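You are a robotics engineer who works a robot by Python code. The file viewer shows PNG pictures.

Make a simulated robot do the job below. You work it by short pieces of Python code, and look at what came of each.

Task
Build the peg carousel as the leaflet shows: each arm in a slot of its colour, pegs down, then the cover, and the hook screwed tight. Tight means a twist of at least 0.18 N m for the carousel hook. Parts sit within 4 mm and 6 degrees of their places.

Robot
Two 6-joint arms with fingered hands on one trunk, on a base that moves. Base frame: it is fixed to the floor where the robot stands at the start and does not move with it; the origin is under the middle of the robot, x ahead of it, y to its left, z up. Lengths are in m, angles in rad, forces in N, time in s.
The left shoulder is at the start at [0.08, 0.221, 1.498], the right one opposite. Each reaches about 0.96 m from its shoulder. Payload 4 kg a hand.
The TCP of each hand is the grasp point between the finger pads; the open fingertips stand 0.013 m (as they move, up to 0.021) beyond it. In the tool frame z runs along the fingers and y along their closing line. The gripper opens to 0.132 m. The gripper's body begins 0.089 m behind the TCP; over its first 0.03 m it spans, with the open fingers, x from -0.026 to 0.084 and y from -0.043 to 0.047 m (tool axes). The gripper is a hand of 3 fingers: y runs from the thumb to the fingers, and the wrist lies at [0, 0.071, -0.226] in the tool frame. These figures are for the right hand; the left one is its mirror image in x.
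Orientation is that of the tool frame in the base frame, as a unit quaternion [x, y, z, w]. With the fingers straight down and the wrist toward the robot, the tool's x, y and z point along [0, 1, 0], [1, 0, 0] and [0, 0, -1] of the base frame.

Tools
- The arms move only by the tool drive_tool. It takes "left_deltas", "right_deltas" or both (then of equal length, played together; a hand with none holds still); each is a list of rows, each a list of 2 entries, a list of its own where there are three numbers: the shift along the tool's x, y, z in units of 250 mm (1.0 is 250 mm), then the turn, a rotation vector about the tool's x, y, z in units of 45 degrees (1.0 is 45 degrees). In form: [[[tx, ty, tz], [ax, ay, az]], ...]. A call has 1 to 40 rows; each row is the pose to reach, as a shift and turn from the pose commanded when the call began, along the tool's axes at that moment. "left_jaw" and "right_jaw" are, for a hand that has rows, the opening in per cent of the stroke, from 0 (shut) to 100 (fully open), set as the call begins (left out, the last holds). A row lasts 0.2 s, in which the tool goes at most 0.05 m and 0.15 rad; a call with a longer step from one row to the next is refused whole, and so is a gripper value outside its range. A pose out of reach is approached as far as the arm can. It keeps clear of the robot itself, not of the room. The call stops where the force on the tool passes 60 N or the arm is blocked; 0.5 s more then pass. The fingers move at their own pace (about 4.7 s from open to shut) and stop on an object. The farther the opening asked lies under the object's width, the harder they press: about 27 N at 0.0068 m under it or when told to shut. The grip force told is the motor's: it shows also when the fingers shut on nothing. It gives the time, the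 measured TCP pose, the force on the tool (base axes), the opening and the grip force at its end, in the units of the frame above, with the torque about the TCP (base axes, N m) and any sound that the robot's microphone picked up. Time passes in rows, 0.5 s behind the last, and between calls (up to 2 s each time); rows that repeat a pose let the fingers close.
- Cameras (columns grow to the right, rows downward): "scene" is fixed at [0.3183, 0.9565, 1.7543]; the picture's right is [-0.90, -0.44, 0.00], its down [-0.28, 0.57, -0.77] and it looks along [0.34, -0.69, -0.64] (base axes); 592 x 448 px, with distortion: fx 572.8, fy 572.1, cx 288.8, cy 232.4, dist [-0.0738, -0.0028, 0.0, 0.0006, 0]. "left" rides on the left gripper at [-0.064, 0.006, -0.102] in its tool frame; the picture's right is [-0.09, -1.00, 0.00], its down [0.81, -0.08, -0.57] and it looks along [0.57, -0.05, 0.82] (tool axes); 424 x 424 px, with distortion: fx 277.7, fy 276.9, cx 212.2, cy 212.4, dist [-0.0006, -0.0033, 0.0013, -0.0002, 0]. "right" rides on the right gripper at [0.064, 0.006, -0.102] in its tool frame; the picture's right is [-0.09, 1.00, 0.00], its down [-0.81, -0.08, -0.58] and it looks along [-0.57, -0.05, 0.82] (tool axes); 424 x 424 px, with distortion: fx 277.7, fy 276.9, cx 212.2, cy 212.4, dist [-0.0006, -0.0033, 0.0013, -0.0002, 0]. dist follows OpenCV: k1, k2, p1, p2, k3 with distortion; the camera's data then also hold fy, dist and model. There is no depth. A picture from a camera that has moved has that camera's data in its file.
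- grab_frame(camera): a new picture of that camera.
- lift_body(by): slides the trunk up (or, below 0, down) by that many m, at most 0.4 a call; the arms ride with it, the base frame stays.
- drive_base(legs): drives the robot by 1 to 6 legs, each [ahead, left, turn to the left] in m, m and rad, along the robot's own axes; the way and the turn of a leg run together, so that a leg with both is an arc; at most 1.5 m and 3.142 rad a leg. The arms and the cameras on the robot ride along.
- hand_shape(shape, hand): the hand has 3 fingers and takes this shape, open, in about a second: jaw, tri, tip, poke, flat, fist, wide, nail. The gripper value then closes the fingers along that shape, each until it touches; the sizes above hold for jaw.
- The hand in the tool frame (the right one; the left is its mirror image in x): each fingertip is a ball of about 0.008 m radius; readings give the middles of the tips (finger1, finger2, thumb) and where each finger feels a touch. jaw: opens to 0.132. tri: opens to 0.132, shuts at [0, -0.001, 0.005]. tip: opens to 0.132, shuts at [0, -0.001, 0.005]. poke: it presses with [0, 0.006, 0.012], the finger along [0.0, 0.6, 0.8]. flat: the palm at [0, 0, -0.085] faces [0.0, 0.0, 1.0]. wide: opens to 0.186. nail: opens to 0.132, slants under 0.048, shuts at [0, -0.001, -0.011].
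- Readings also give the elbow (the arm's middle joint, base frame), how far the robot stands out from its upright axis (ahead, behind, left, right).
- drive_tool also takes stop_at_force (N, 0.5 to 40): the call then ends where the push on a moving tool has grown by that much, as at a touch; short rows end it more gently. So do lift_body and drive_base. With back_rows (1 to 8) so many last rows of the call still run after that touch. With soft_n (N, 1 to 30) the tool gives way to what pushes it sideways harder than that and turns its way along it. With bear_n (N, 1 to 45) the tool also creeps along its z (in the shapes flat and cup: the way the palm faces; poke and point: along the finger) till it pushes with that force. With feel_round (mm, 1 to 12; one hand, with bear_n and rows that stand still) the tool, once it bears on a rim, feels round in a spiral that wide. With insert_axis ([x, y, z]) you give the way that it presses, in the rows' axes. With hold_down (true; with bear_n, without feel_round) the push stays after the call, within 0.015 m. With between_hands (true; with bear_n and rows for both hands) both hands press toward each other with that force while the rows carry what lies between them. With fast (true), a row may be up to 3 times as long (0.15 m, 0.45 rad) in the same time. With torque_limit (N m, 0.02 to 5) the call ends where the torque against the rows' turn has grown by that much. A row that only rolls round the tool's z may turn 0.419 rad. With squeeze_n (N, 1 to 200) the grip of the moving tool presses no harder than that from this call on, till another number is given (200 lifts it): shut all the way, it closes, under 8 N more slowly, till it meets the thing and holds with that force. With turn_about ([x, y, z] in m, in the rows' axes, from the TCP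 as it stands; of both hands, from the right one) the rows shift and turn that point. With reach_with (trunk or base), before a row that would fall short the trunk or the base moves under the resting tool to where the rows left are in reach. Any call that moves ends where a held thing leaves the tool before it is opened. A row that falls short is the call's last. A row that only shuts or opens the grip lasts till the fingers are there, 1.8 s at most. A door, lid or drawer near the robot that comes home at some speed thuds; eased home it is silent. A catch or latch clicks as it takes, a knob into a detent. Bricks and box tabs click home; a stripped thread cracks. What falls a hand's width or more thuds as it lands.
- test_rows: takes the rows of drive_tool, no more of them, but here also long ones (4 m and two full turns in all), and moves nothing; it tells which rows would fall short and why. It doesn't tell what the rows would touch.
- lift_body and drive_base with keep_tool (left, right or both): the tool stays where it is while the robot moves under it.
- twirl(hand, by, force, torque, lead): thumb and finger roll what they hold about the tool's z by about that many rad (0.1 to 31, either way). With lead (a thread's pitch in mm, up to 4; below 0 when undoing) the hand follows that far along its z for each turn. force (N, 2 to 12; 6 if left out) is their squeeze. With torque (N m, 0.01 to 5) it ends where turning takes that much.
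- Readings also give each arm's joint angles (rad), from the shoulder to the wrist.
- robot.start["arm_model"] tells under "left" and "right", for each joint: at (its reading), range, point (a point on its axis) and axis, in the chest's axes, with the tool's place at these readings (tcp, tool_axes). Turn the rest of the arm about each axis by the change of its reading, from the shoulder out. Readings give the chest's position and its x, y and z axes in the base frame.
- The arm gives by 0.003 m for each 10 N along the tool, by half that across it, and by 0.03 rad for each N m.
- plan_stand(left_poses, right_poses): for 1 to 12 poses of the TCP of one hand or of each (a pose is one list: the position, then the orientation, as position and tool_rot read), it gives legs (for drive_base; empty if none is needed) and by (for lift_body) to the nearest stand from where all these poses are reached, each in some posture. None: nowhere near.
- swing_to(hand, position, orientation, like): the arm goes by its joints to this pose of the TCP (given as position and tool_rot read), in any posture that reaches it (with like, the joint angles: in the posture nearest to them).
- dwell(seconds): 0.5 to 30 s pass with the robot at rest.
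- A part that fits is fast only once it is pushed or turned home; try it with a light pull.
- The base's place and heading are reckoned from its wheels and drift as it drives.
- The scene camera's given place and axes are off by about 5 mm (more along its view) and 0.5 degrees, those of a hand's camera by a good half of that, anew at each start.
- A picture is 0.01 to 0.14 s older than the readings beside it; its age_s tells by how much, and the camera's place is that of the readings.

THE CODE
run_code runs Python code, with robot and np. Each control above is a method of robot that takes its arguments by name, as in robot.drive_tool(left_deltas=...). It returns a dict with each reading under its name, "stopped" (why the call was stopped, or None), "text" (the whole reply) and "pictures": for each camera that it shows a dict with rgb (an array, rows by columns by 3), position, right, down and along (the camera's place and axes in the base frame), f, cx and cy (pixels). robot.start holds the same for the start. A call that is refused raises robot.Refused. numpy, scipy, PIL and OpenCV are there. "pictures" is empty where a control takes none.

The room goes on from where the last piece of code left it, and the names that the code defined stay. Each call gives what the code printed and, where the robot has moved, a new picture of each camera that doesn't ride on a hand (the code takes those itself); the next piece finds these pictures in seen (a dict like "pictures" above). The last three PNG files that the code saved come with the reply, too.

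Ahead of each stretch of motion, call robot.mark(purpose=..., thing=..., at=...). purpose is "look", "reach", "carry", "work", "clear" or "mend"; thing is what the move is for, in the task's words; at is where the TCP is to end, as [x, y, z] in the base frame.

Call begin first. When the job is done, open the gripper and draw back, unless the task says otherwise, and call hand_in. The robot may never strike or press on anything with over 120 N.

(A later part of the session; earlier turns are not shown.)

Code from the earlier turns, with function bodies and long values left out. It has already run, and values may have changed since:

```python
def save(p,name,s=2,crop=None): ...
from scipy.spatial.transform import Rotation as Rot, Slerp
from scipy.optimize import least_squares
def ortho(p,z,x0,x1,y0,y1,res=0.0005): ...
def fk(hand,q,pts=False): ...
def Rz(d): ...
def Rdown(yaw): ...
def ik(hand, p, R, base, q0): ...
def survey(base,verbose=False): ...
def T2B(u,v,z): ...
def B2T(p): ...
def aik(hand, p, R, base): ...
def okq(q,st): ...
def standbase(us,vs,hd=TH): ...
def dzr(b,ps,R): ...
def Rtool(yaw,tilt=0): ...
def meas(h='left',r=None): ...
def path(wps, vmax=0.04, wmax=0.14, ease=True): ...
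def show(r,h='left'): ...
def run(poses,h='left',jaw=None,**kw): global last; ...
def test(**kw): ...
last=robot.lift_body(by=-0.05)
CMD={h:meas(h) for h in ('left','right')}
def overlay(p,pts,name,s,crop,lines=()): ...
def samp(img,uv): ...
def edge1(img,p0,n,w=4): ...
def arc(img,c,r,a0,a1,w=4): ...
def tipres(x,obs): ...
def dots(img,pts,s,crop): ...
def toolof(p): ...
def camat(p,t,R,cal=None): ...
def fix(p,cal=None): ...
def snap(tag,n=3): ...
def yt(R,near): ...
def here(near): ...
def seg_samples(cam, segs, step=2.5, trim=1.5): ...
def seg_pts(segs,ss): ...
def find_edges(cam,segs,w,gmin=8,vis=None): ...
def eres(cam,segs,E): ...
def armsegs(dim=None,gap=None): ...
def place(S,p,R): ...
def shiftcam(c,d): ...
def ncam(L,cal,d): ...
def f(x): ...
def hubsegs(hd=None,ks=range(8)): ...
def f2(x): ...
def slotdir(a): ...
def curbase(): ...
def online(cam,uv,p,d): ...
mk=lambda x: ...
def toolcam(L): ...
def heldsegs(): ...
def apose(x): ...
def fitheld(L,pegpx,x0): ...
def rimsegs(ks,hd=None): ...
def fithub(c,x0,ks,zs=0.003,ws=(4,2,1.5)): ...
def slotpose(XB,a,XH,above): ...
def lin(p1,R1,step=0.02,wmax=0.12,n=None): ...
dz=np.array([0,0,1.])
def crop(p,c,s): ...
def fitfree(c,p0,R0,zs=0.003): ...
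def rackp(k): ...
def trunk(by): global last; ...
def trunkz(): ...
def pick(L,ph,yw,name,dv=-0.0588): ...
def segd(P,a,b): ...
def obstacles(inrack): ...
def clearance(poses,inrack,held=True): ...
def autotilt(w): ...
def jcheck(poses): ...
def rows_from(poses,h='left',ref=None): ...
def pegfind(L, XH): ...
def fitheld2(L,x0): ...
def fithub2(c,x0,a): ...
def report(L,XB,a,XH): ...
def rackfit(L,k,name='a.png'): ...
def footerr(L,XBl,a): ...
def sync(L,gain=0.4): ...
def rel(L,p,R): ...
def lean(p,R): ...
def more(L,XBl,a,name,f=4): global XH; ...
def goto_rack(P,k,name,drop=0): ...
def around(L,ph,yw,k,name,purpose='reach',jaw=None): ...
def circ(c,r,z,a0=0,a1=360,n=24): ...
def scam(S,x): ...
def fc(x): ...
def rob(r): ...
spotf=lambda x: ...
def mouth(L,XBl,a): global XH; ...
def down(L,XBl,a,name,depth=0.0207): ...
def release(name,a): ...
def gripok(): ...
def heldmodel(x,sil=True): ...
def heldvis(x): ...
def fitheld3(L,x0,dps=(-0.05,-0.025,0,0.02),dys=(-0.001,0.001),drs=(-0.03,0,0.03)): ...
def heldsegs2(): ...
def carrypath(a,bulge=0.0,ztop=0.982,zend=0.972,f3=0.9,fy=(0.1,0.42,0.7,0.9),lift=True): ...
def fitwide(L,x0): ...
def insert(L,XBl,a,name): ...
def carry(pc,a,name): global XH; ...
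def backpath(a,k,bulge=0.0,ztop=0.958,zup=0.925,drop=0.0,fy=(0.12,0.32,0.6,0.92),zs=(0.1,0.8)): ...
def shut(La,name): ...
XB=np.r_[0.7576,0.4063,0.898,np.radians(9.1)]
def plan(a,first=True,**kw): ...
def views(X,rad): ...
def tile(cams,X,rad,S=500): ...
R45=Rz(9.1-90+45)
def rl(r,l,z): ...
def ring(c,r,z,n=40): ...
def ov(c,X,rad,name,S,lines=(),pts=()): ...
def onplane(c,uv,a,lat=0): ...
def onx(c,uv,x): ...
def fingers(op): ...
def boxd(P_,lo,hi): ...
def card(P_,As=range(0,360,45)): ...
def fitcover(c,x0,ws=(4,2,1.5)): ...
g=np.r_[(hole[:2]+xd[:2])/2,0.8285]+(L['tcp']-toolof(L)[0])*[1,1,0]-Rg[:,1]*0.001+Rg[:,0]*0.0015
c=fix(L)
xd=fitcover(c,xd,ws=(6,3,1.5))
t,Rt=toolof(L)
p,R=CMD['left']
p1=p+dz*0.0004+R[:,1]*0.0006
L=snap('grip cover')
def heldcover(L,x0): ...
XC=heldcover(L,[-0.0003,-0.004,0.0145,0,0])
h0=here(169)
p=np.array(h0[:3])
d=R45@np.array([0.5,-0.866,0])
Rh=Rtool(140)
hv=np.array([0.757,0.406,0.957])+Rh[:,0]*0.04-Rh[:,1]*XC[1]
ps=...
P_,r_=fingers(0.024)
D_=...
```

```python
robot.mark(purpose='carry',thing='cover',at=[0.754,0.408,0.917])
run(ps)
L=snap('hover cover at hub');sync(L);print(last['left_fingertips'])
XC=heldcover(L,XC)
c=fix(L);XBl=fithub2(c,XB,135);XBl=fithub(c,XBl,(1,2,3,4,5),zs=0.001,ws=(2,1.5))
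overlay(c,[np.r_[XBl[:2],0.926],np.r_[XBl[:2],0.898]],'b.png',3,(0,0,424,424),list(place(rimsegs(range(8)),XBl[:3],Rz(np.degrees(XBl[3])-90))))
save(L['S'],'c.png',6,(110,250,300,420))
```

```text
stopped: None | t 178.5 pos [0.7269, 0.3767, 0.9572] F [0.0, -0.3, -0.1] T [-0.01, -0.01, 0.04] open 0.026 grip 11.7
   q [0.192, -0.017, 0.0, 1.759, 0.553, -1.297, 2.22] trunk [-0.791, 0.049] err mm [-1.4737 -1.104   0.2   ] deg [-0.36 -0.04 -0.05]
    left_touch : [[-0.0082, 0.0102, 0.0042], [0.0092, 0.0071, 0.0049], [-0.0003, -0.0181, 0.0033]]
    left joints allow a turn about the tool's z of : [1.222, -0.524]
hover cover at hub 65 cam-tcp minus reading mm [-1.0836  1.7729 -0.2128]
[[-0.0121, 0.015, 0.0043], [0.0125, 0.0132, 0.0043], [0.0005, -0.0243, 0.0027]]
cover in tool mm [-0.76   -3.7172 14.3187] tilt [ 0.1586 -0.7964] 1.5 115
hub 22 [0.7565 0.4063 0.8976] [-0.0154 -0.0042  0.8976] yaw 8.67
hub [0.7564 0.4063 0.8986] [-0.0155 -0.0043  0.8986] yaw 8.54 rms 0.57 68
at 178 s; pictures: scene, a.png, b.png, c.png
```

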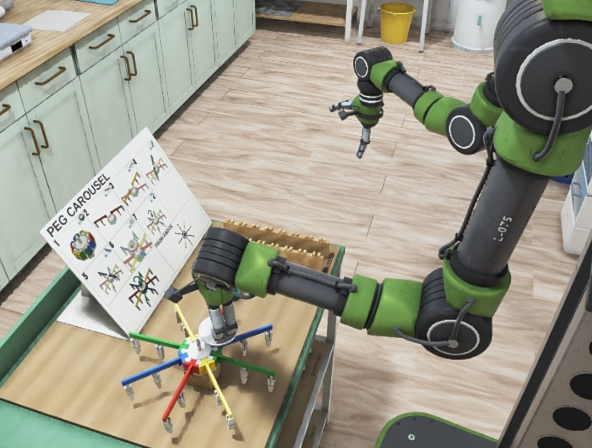

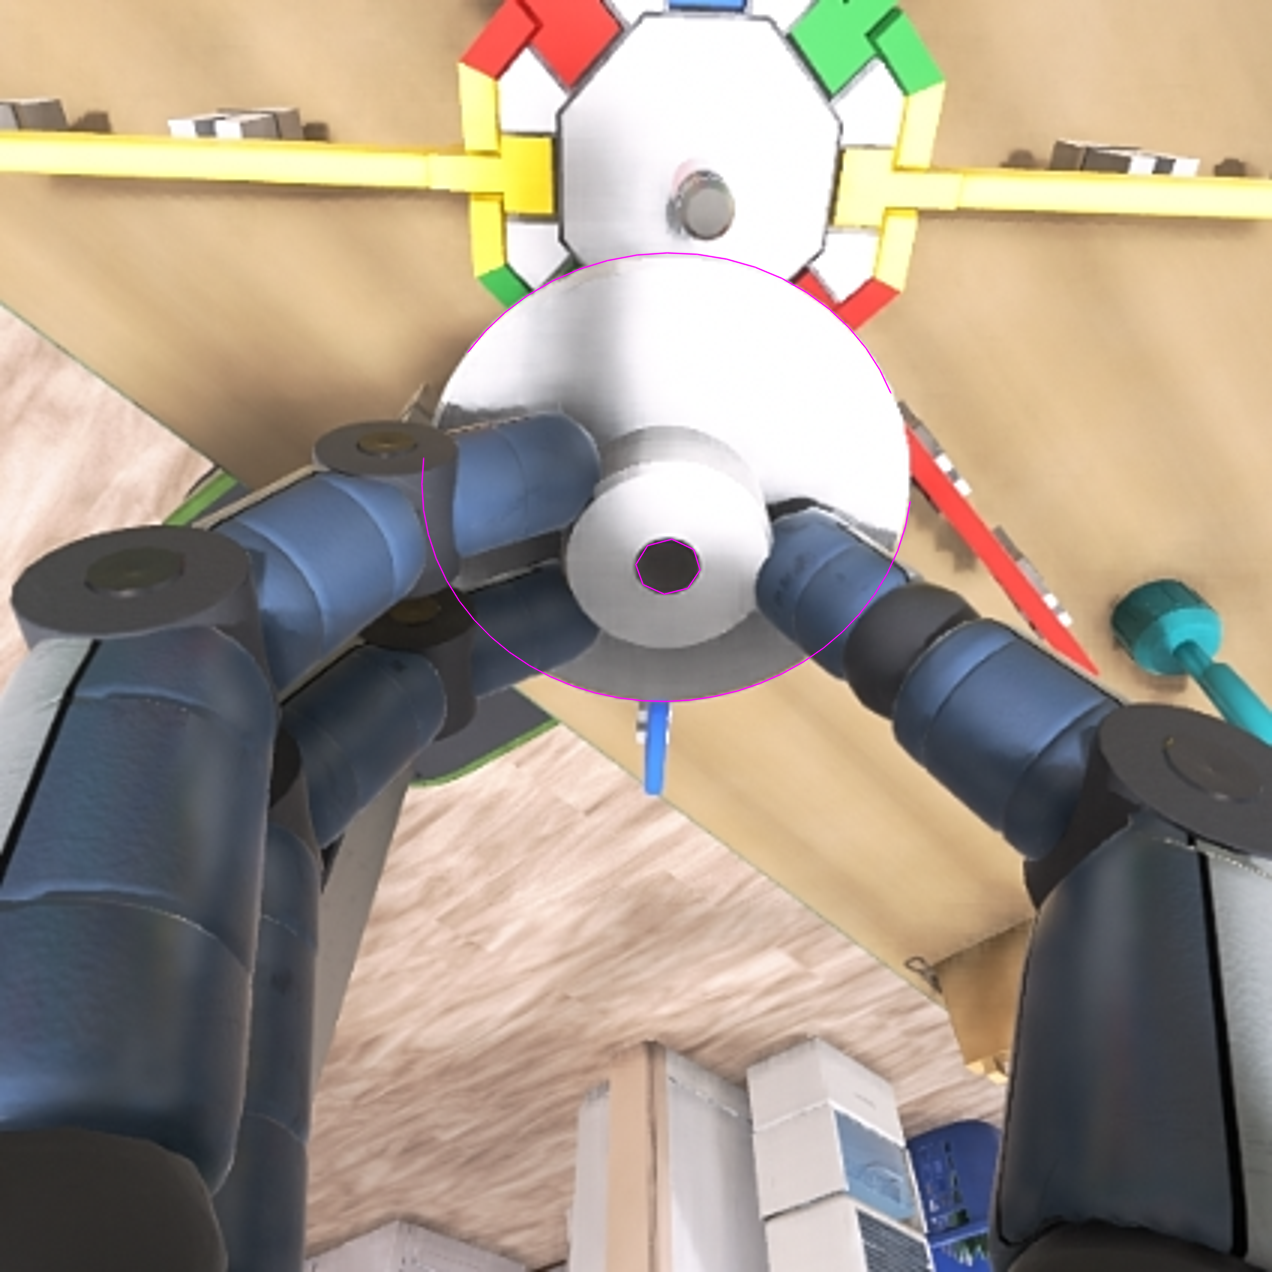

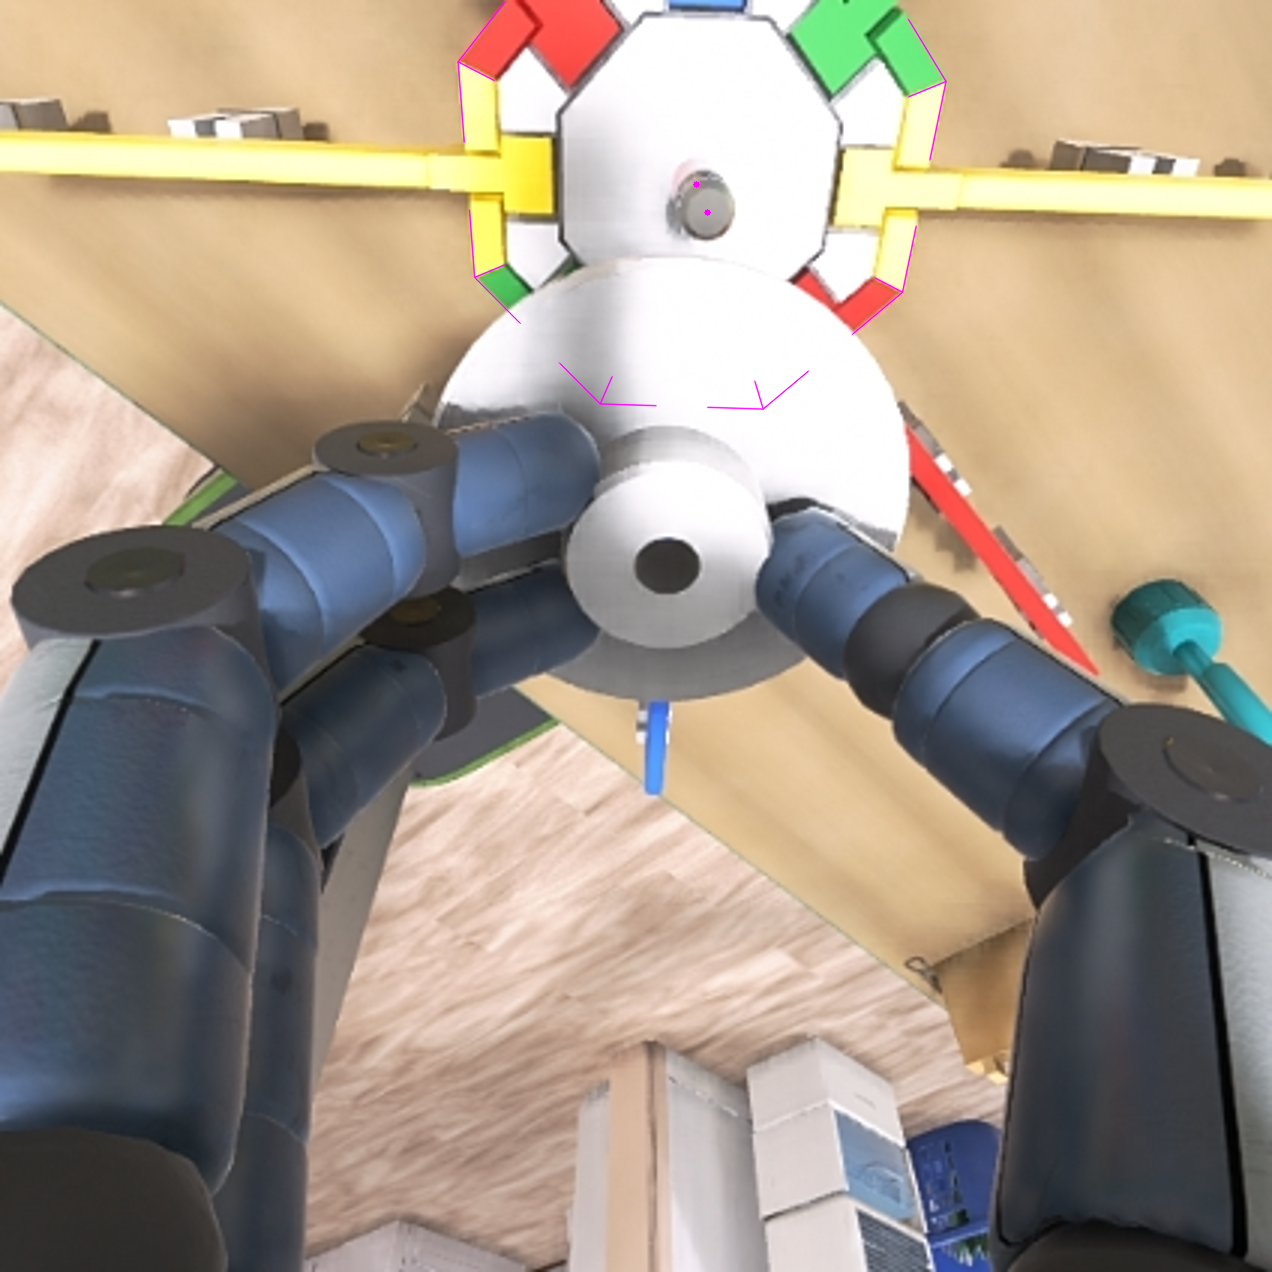

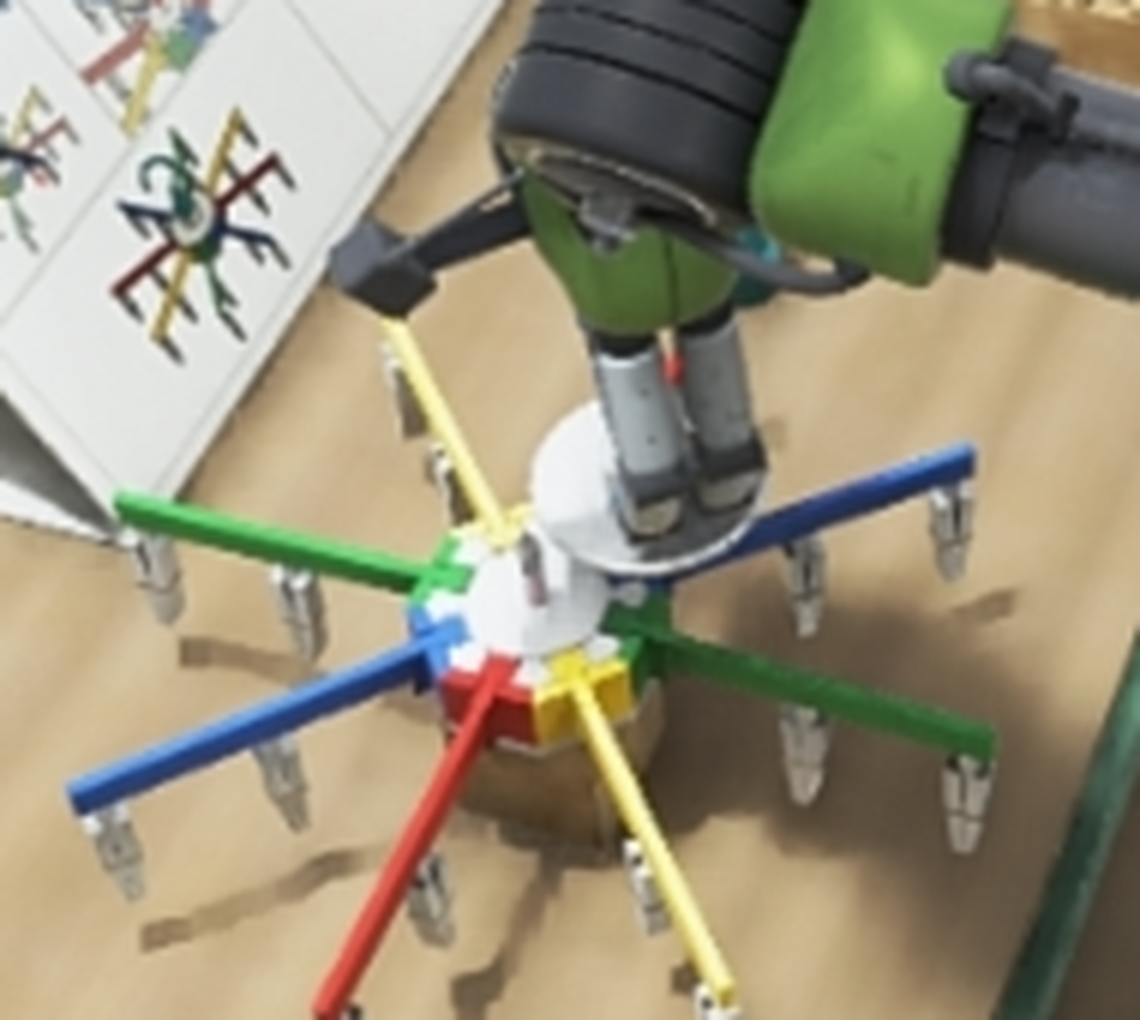

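```python
def coverpose(XBl,zb):
    Rc=Rot.from_rotvec([XC[3],XC[4],0]).as_matrix();Rg=Rtool(140)@Rot.from_rotvec([-XC[3]/2,-XC[4]/2,0]).as_matrix()
    return np.r_[XBl[:2],zb]-Rg@(XC[:3]+Rc@[0,0,0.004]),Rg
g,Rg=rel(L,*coverpose(XBl,0.930))
p,R=CMD['left'];ps=[(p+(g-p)*[f,f,f*f*f],Rg) for f in (0.35,0.7,0.92,1)]
run(ps)
L=snap('cover over stud');sync(L,0.5);XC=heldcover(L,XC)
def hubcheck(L,XBl):
    c=fix(L);x=fithub(c,XBl,(2,3,4),zs=0.0005,ws=(4,2,1.5));t,Rt=toolof(L)
    e=t+Rt@(XC[:3]+[0,0,0.004])-x[:3];print('cover bottom vs hub mm',e*1000)
    overlay(c,[],'b.png',3,(0,0,424,424),list(place(rimsegs((2,3,4)),x[:3],Rz(np.degrees(x[3])-90))))
    save(L['S'],'c.png',6,(110,250,300,420));return x,e
XB2,e=hubcheck(L,XBl)
```

```text
stopped: None | t 179.6 pos [0.7505, 0.4066, 0.9478] F [0.6, 0.6, 0.2] T [0.01, 0.03, -0.02] open 0.026 grip 12.2
   q [0.25, 0.065, 0.0, 1.642, 0.581, -1.3, 2.15] trunk [-0.791, 0.049] err mm [-2.829  -0.6173 -0.2851] deg [-0.05 -0.21 -0.05]
    left_touch : [[-0.0078, 0.0102, 0.0037], [0.0096, 0.0077, 0.0042], [0.0001, -0.0178, 0.004]]
    left joints allow a turn about the tool's z of : [1.222, -0.698]
cover over stud 66 cam-tcp minus reading mm [ 0.7879  0.72   -0.1747]
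cover in tool mm [-0.7526 -3.6959 14.3575] tilt [ 0.2628 -0.7213] 1.33 118
hub [0.7574 0.4055 0.8977] [-0.0147 -0.0052  0.8977] yaw 8.43 rms 0.51 60
cover bottom vs hub mm [-2.8031 -0.151  31.5919]
at 180 s; pictures: scene, a.png, b.png, c.png
```

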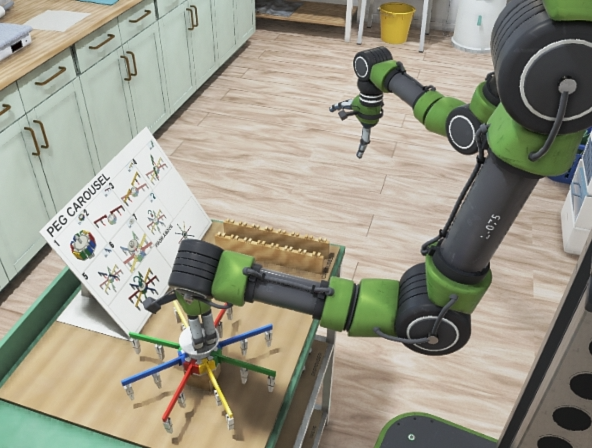

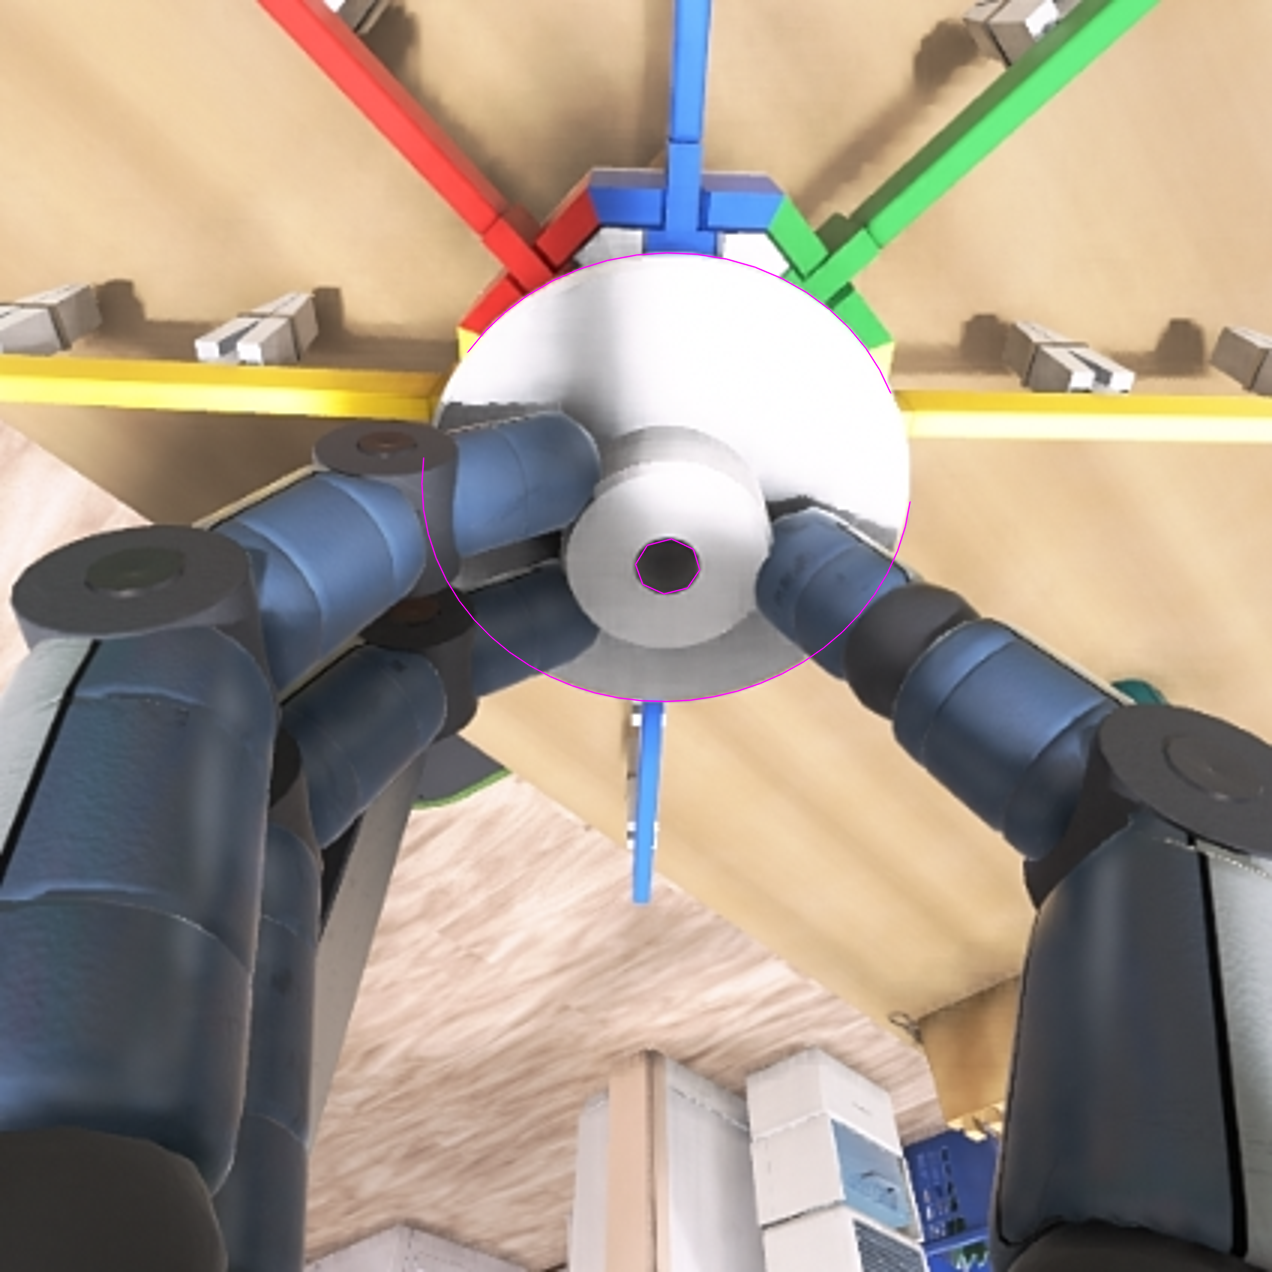

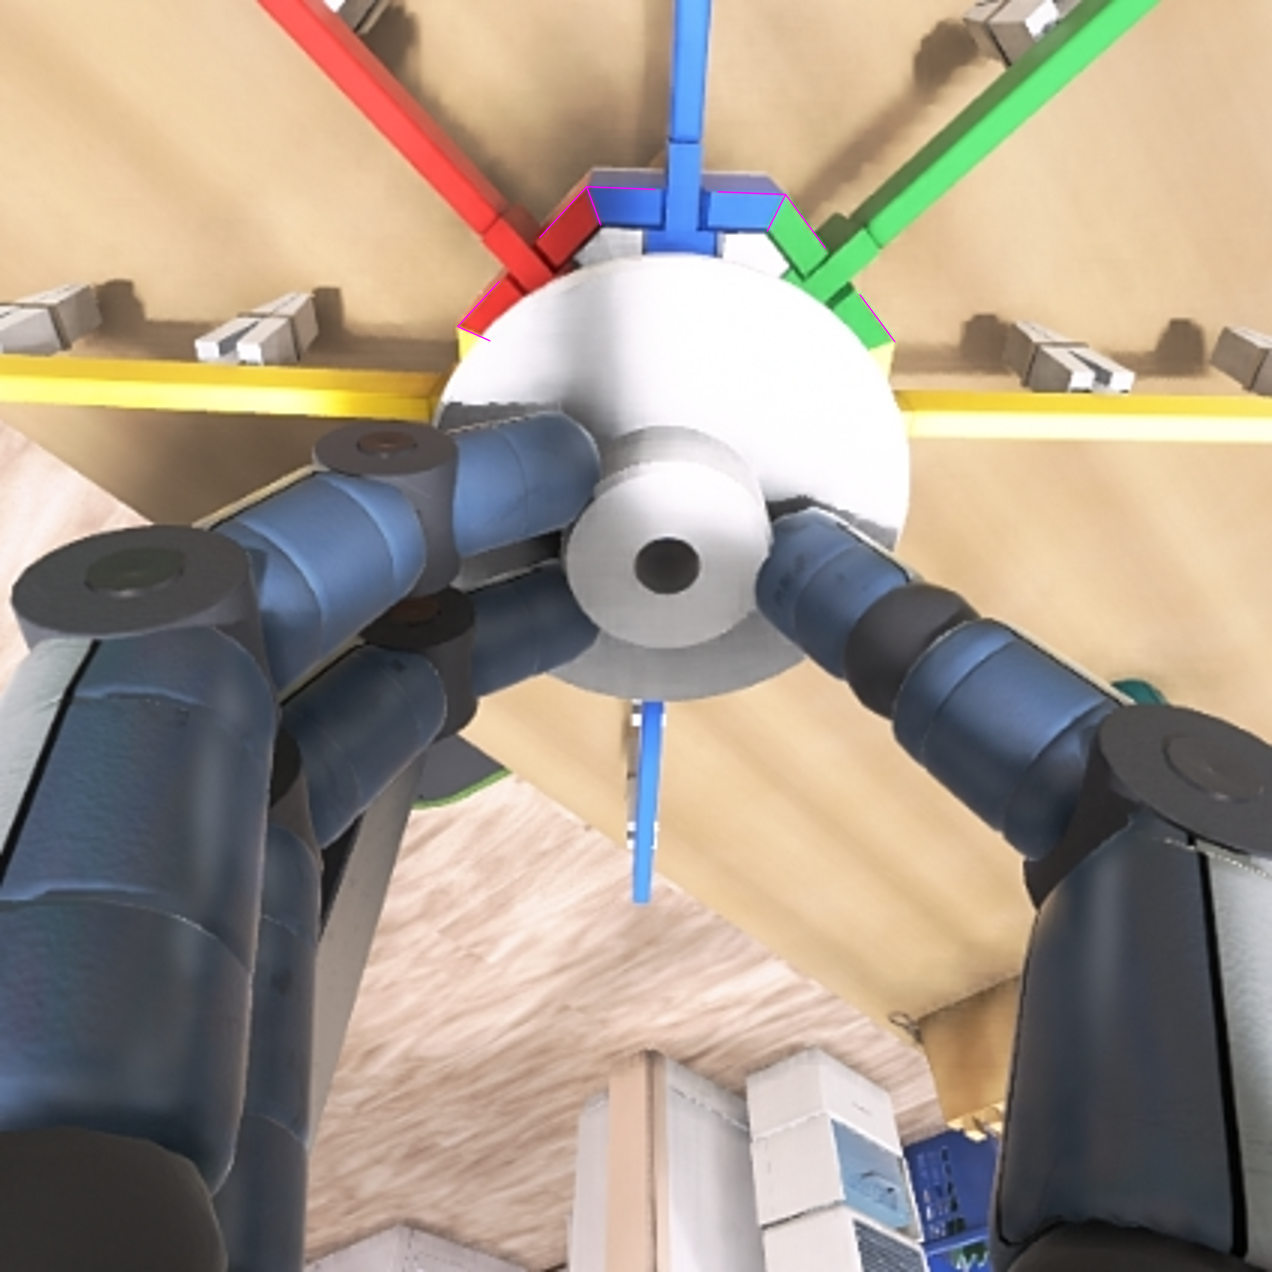

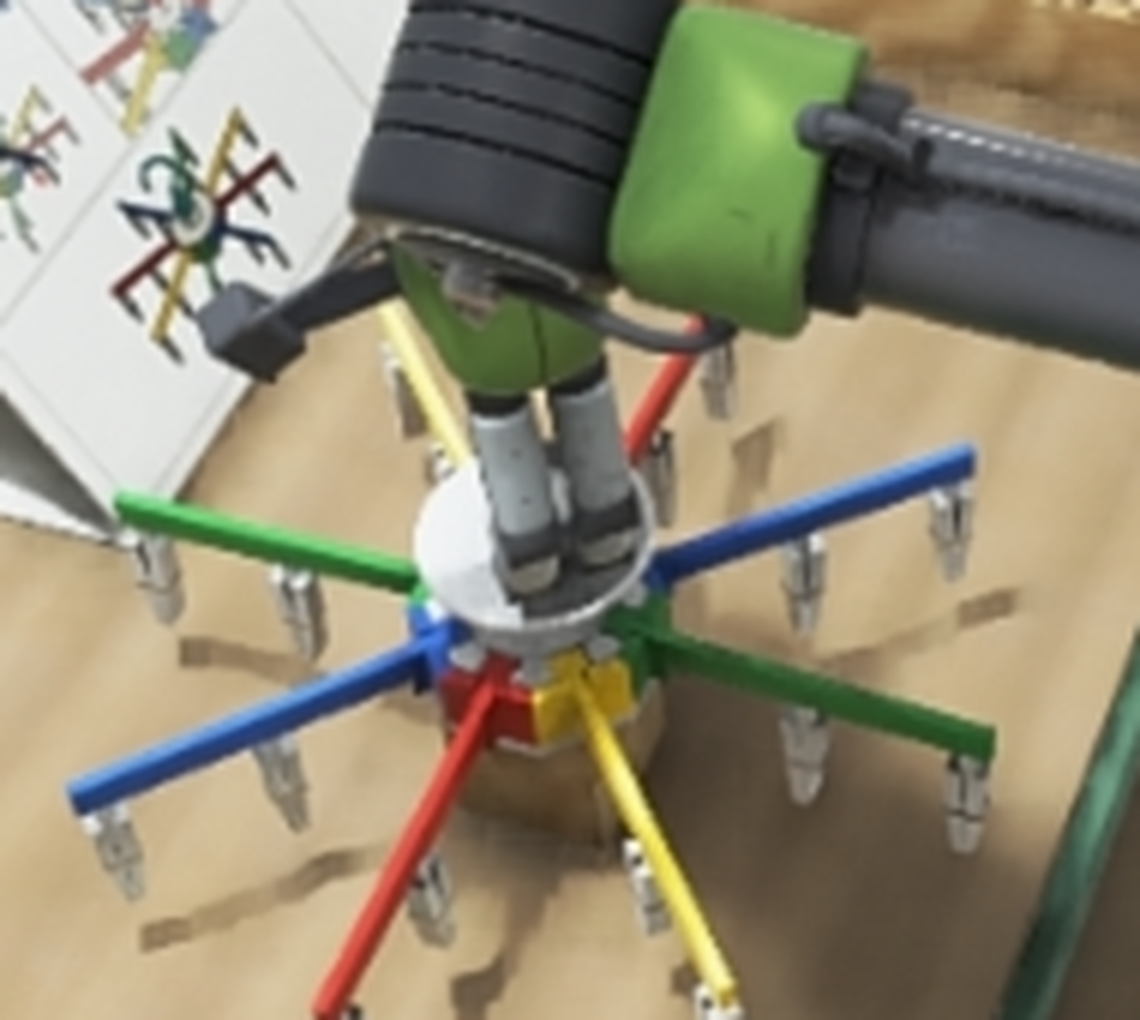

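```python
p,R=CMD['left'];g=p-e*[0.85,0.85,0]
robot.mark(purpose='carry',thing='cover',at=(g-dz*0.0316).tolist())
run([(g-dz*d,R) for d in (0.0005,0.002,0.005,0.01,0.015,0.02,0.025,0.028,0.030,0.0315,0.033)],stop_at_force=3)
L=snap('cover down');sync(L,0.5);XC=heldcover(L,XC);XB2,e=hubcheck(L,XB2)
```

```text
stopped: stopped in row 11 (left hand): the force on the tool changed by as much as was asked; the commanded pose now lies on the row's line, as far along as the tool got | t 182.5 pos [0.7559, 0.407, 0.9182] F [-1.9, -1.5, -0.9] T [0.02, 0.03, -0.02] open 0.0257 grip 12.5
   q [0.25, 0.079, 0.0, 1.538, 0.595, -1.223, 2.098] trunk [-0.79, 0.05] err mm [0. 0. 0.] deg [0. 0. 0.]
    left_touch : [[-0.0077, 0.0104, 0.0049], [0.0093, 0.0085, 0.0037], [-0.001, -0.0179, 0.0027]]
    left joints allow a turn about the tool's z of : [1.396, -0.698]
    stopped in row 11 (left hand) : the force on the tool changed by as much as was asked; the commanded pose now lies on the row's line, as far along as the tool got
cover down 67 cam-tcp minus reading mm [-0.4342  1.2843  0.4668]
cover in tool mm [-0.6032 -3.4984 13.6883] tilt [-0.853  -1.1341] 1.48 126
hub [0.7575 0.4055 0.8998] [-0.0145 -0.0053  0.8998] yaw 8.8 rms 0.86 71
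cover bottom vs hub mm [0.9322 0.9428 1.2157]
at 183 s; pictures: scene, a.png, b.png, c.png
```

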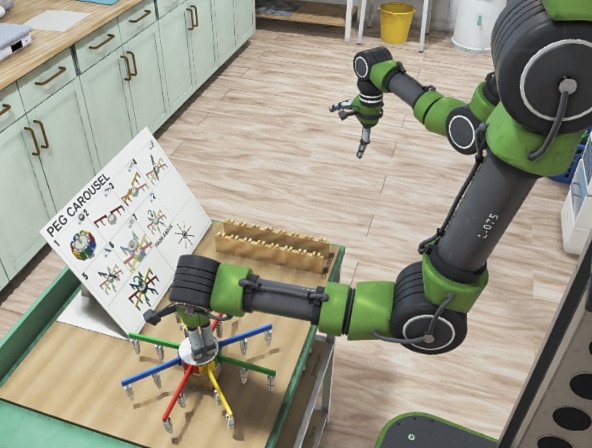

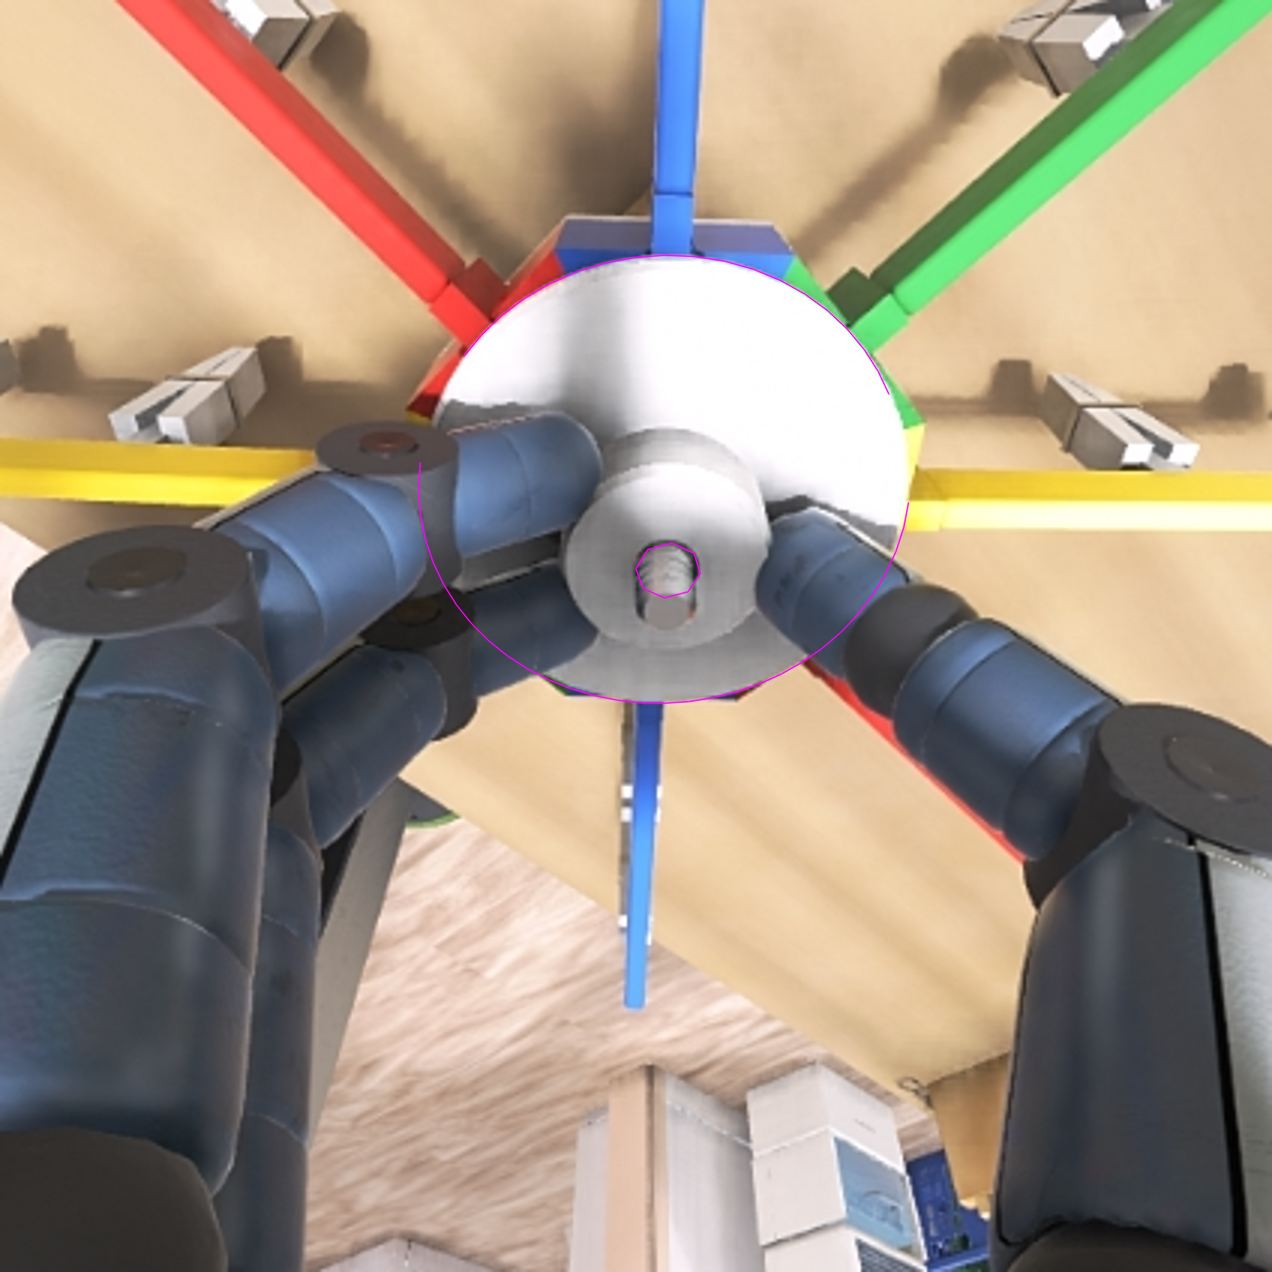

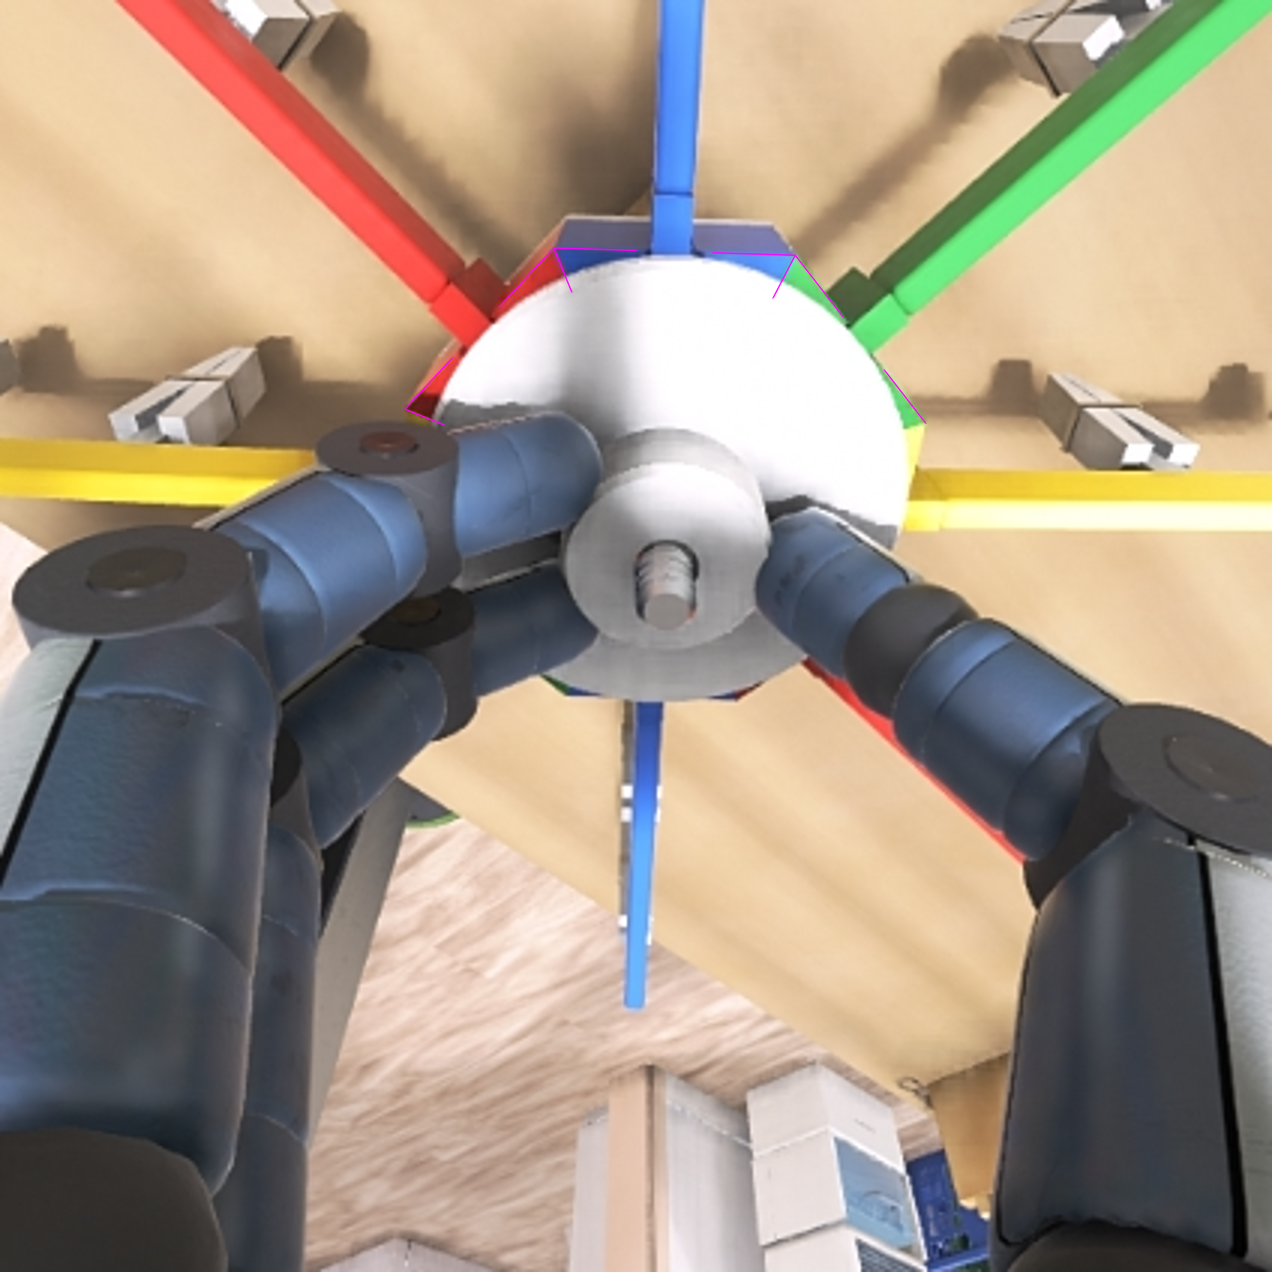

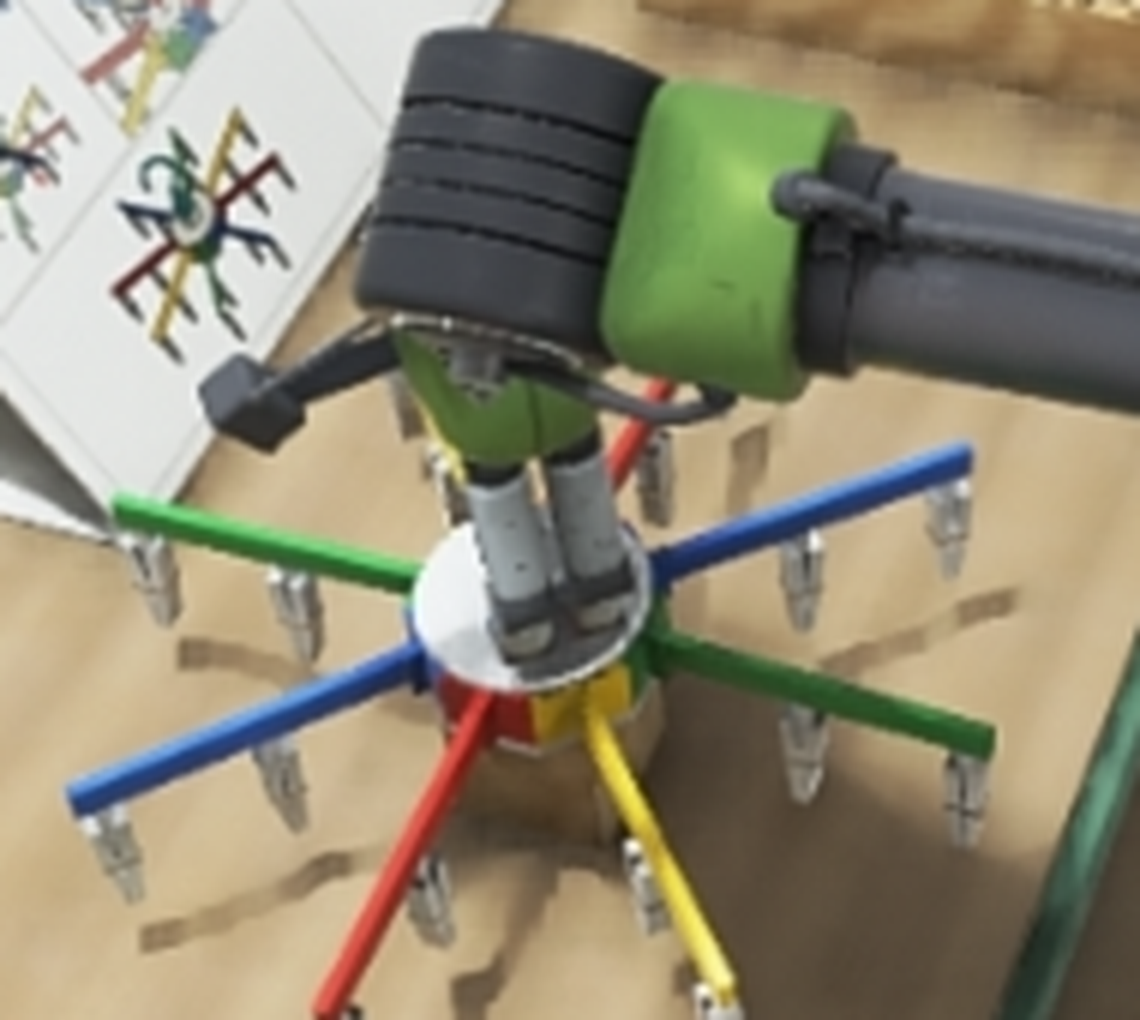

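```python
p,R=CMD['left'];g=p+[-0.0008,-0.0006,-0.0005]
robot.mark(purpose='work',thing='cover',at=(g-dz*0.001).tolist())
run([(g,R)]*4,bear_n=5)
L=snap('cover pressed');sync(L,0.5);XC=heldcover(L,XC);XB2,e=hubcheck(L,XB2)
```

```text
stopped: None | t 183.5 pos [0.7555, 0.407, 0.9179] F [0.2, -0.3, 5.4] T [0.06, 0.01, 0.0] open 0.0257 grip 11.3
   q [0.248, 0.075, 0.0, 1.538, 0.595, -1.218, 2.096] trunk [-0.79, 0.05] err mm [0. 0. 0.] deg [0. 0. 0.]
    left_mean force : [0.08, -0.13, 4.29]
    left_touch : [[-0.0096, 0.0106, 0.0075], [0.0096, 0.0078, 0.0064], [-0.0011, -0.0193, 0.0032]]
    right_mean force : [0.03, 0.1, 0.0]
    left joints allow a turn about the tool's z of : [1.396, -0.698]
cover pressed 68 cam-tcp minus reading mm [-1.0237  2.1529 -1.6008]
cover in tool mm [-0.6966 -3.7947 13.5896] tilt [-1.4032 -0.4242] 1.55 128
hub [0.7571 0.4048 0.8972] [-0.015  -0.0058  0.8972] yaw 9.67 rms 1.71 50
cover bottom vs hub mm [0.7579 2.3407 1.5086]
at 184 s; pictures: scene, a.png, b.png, c.png
```

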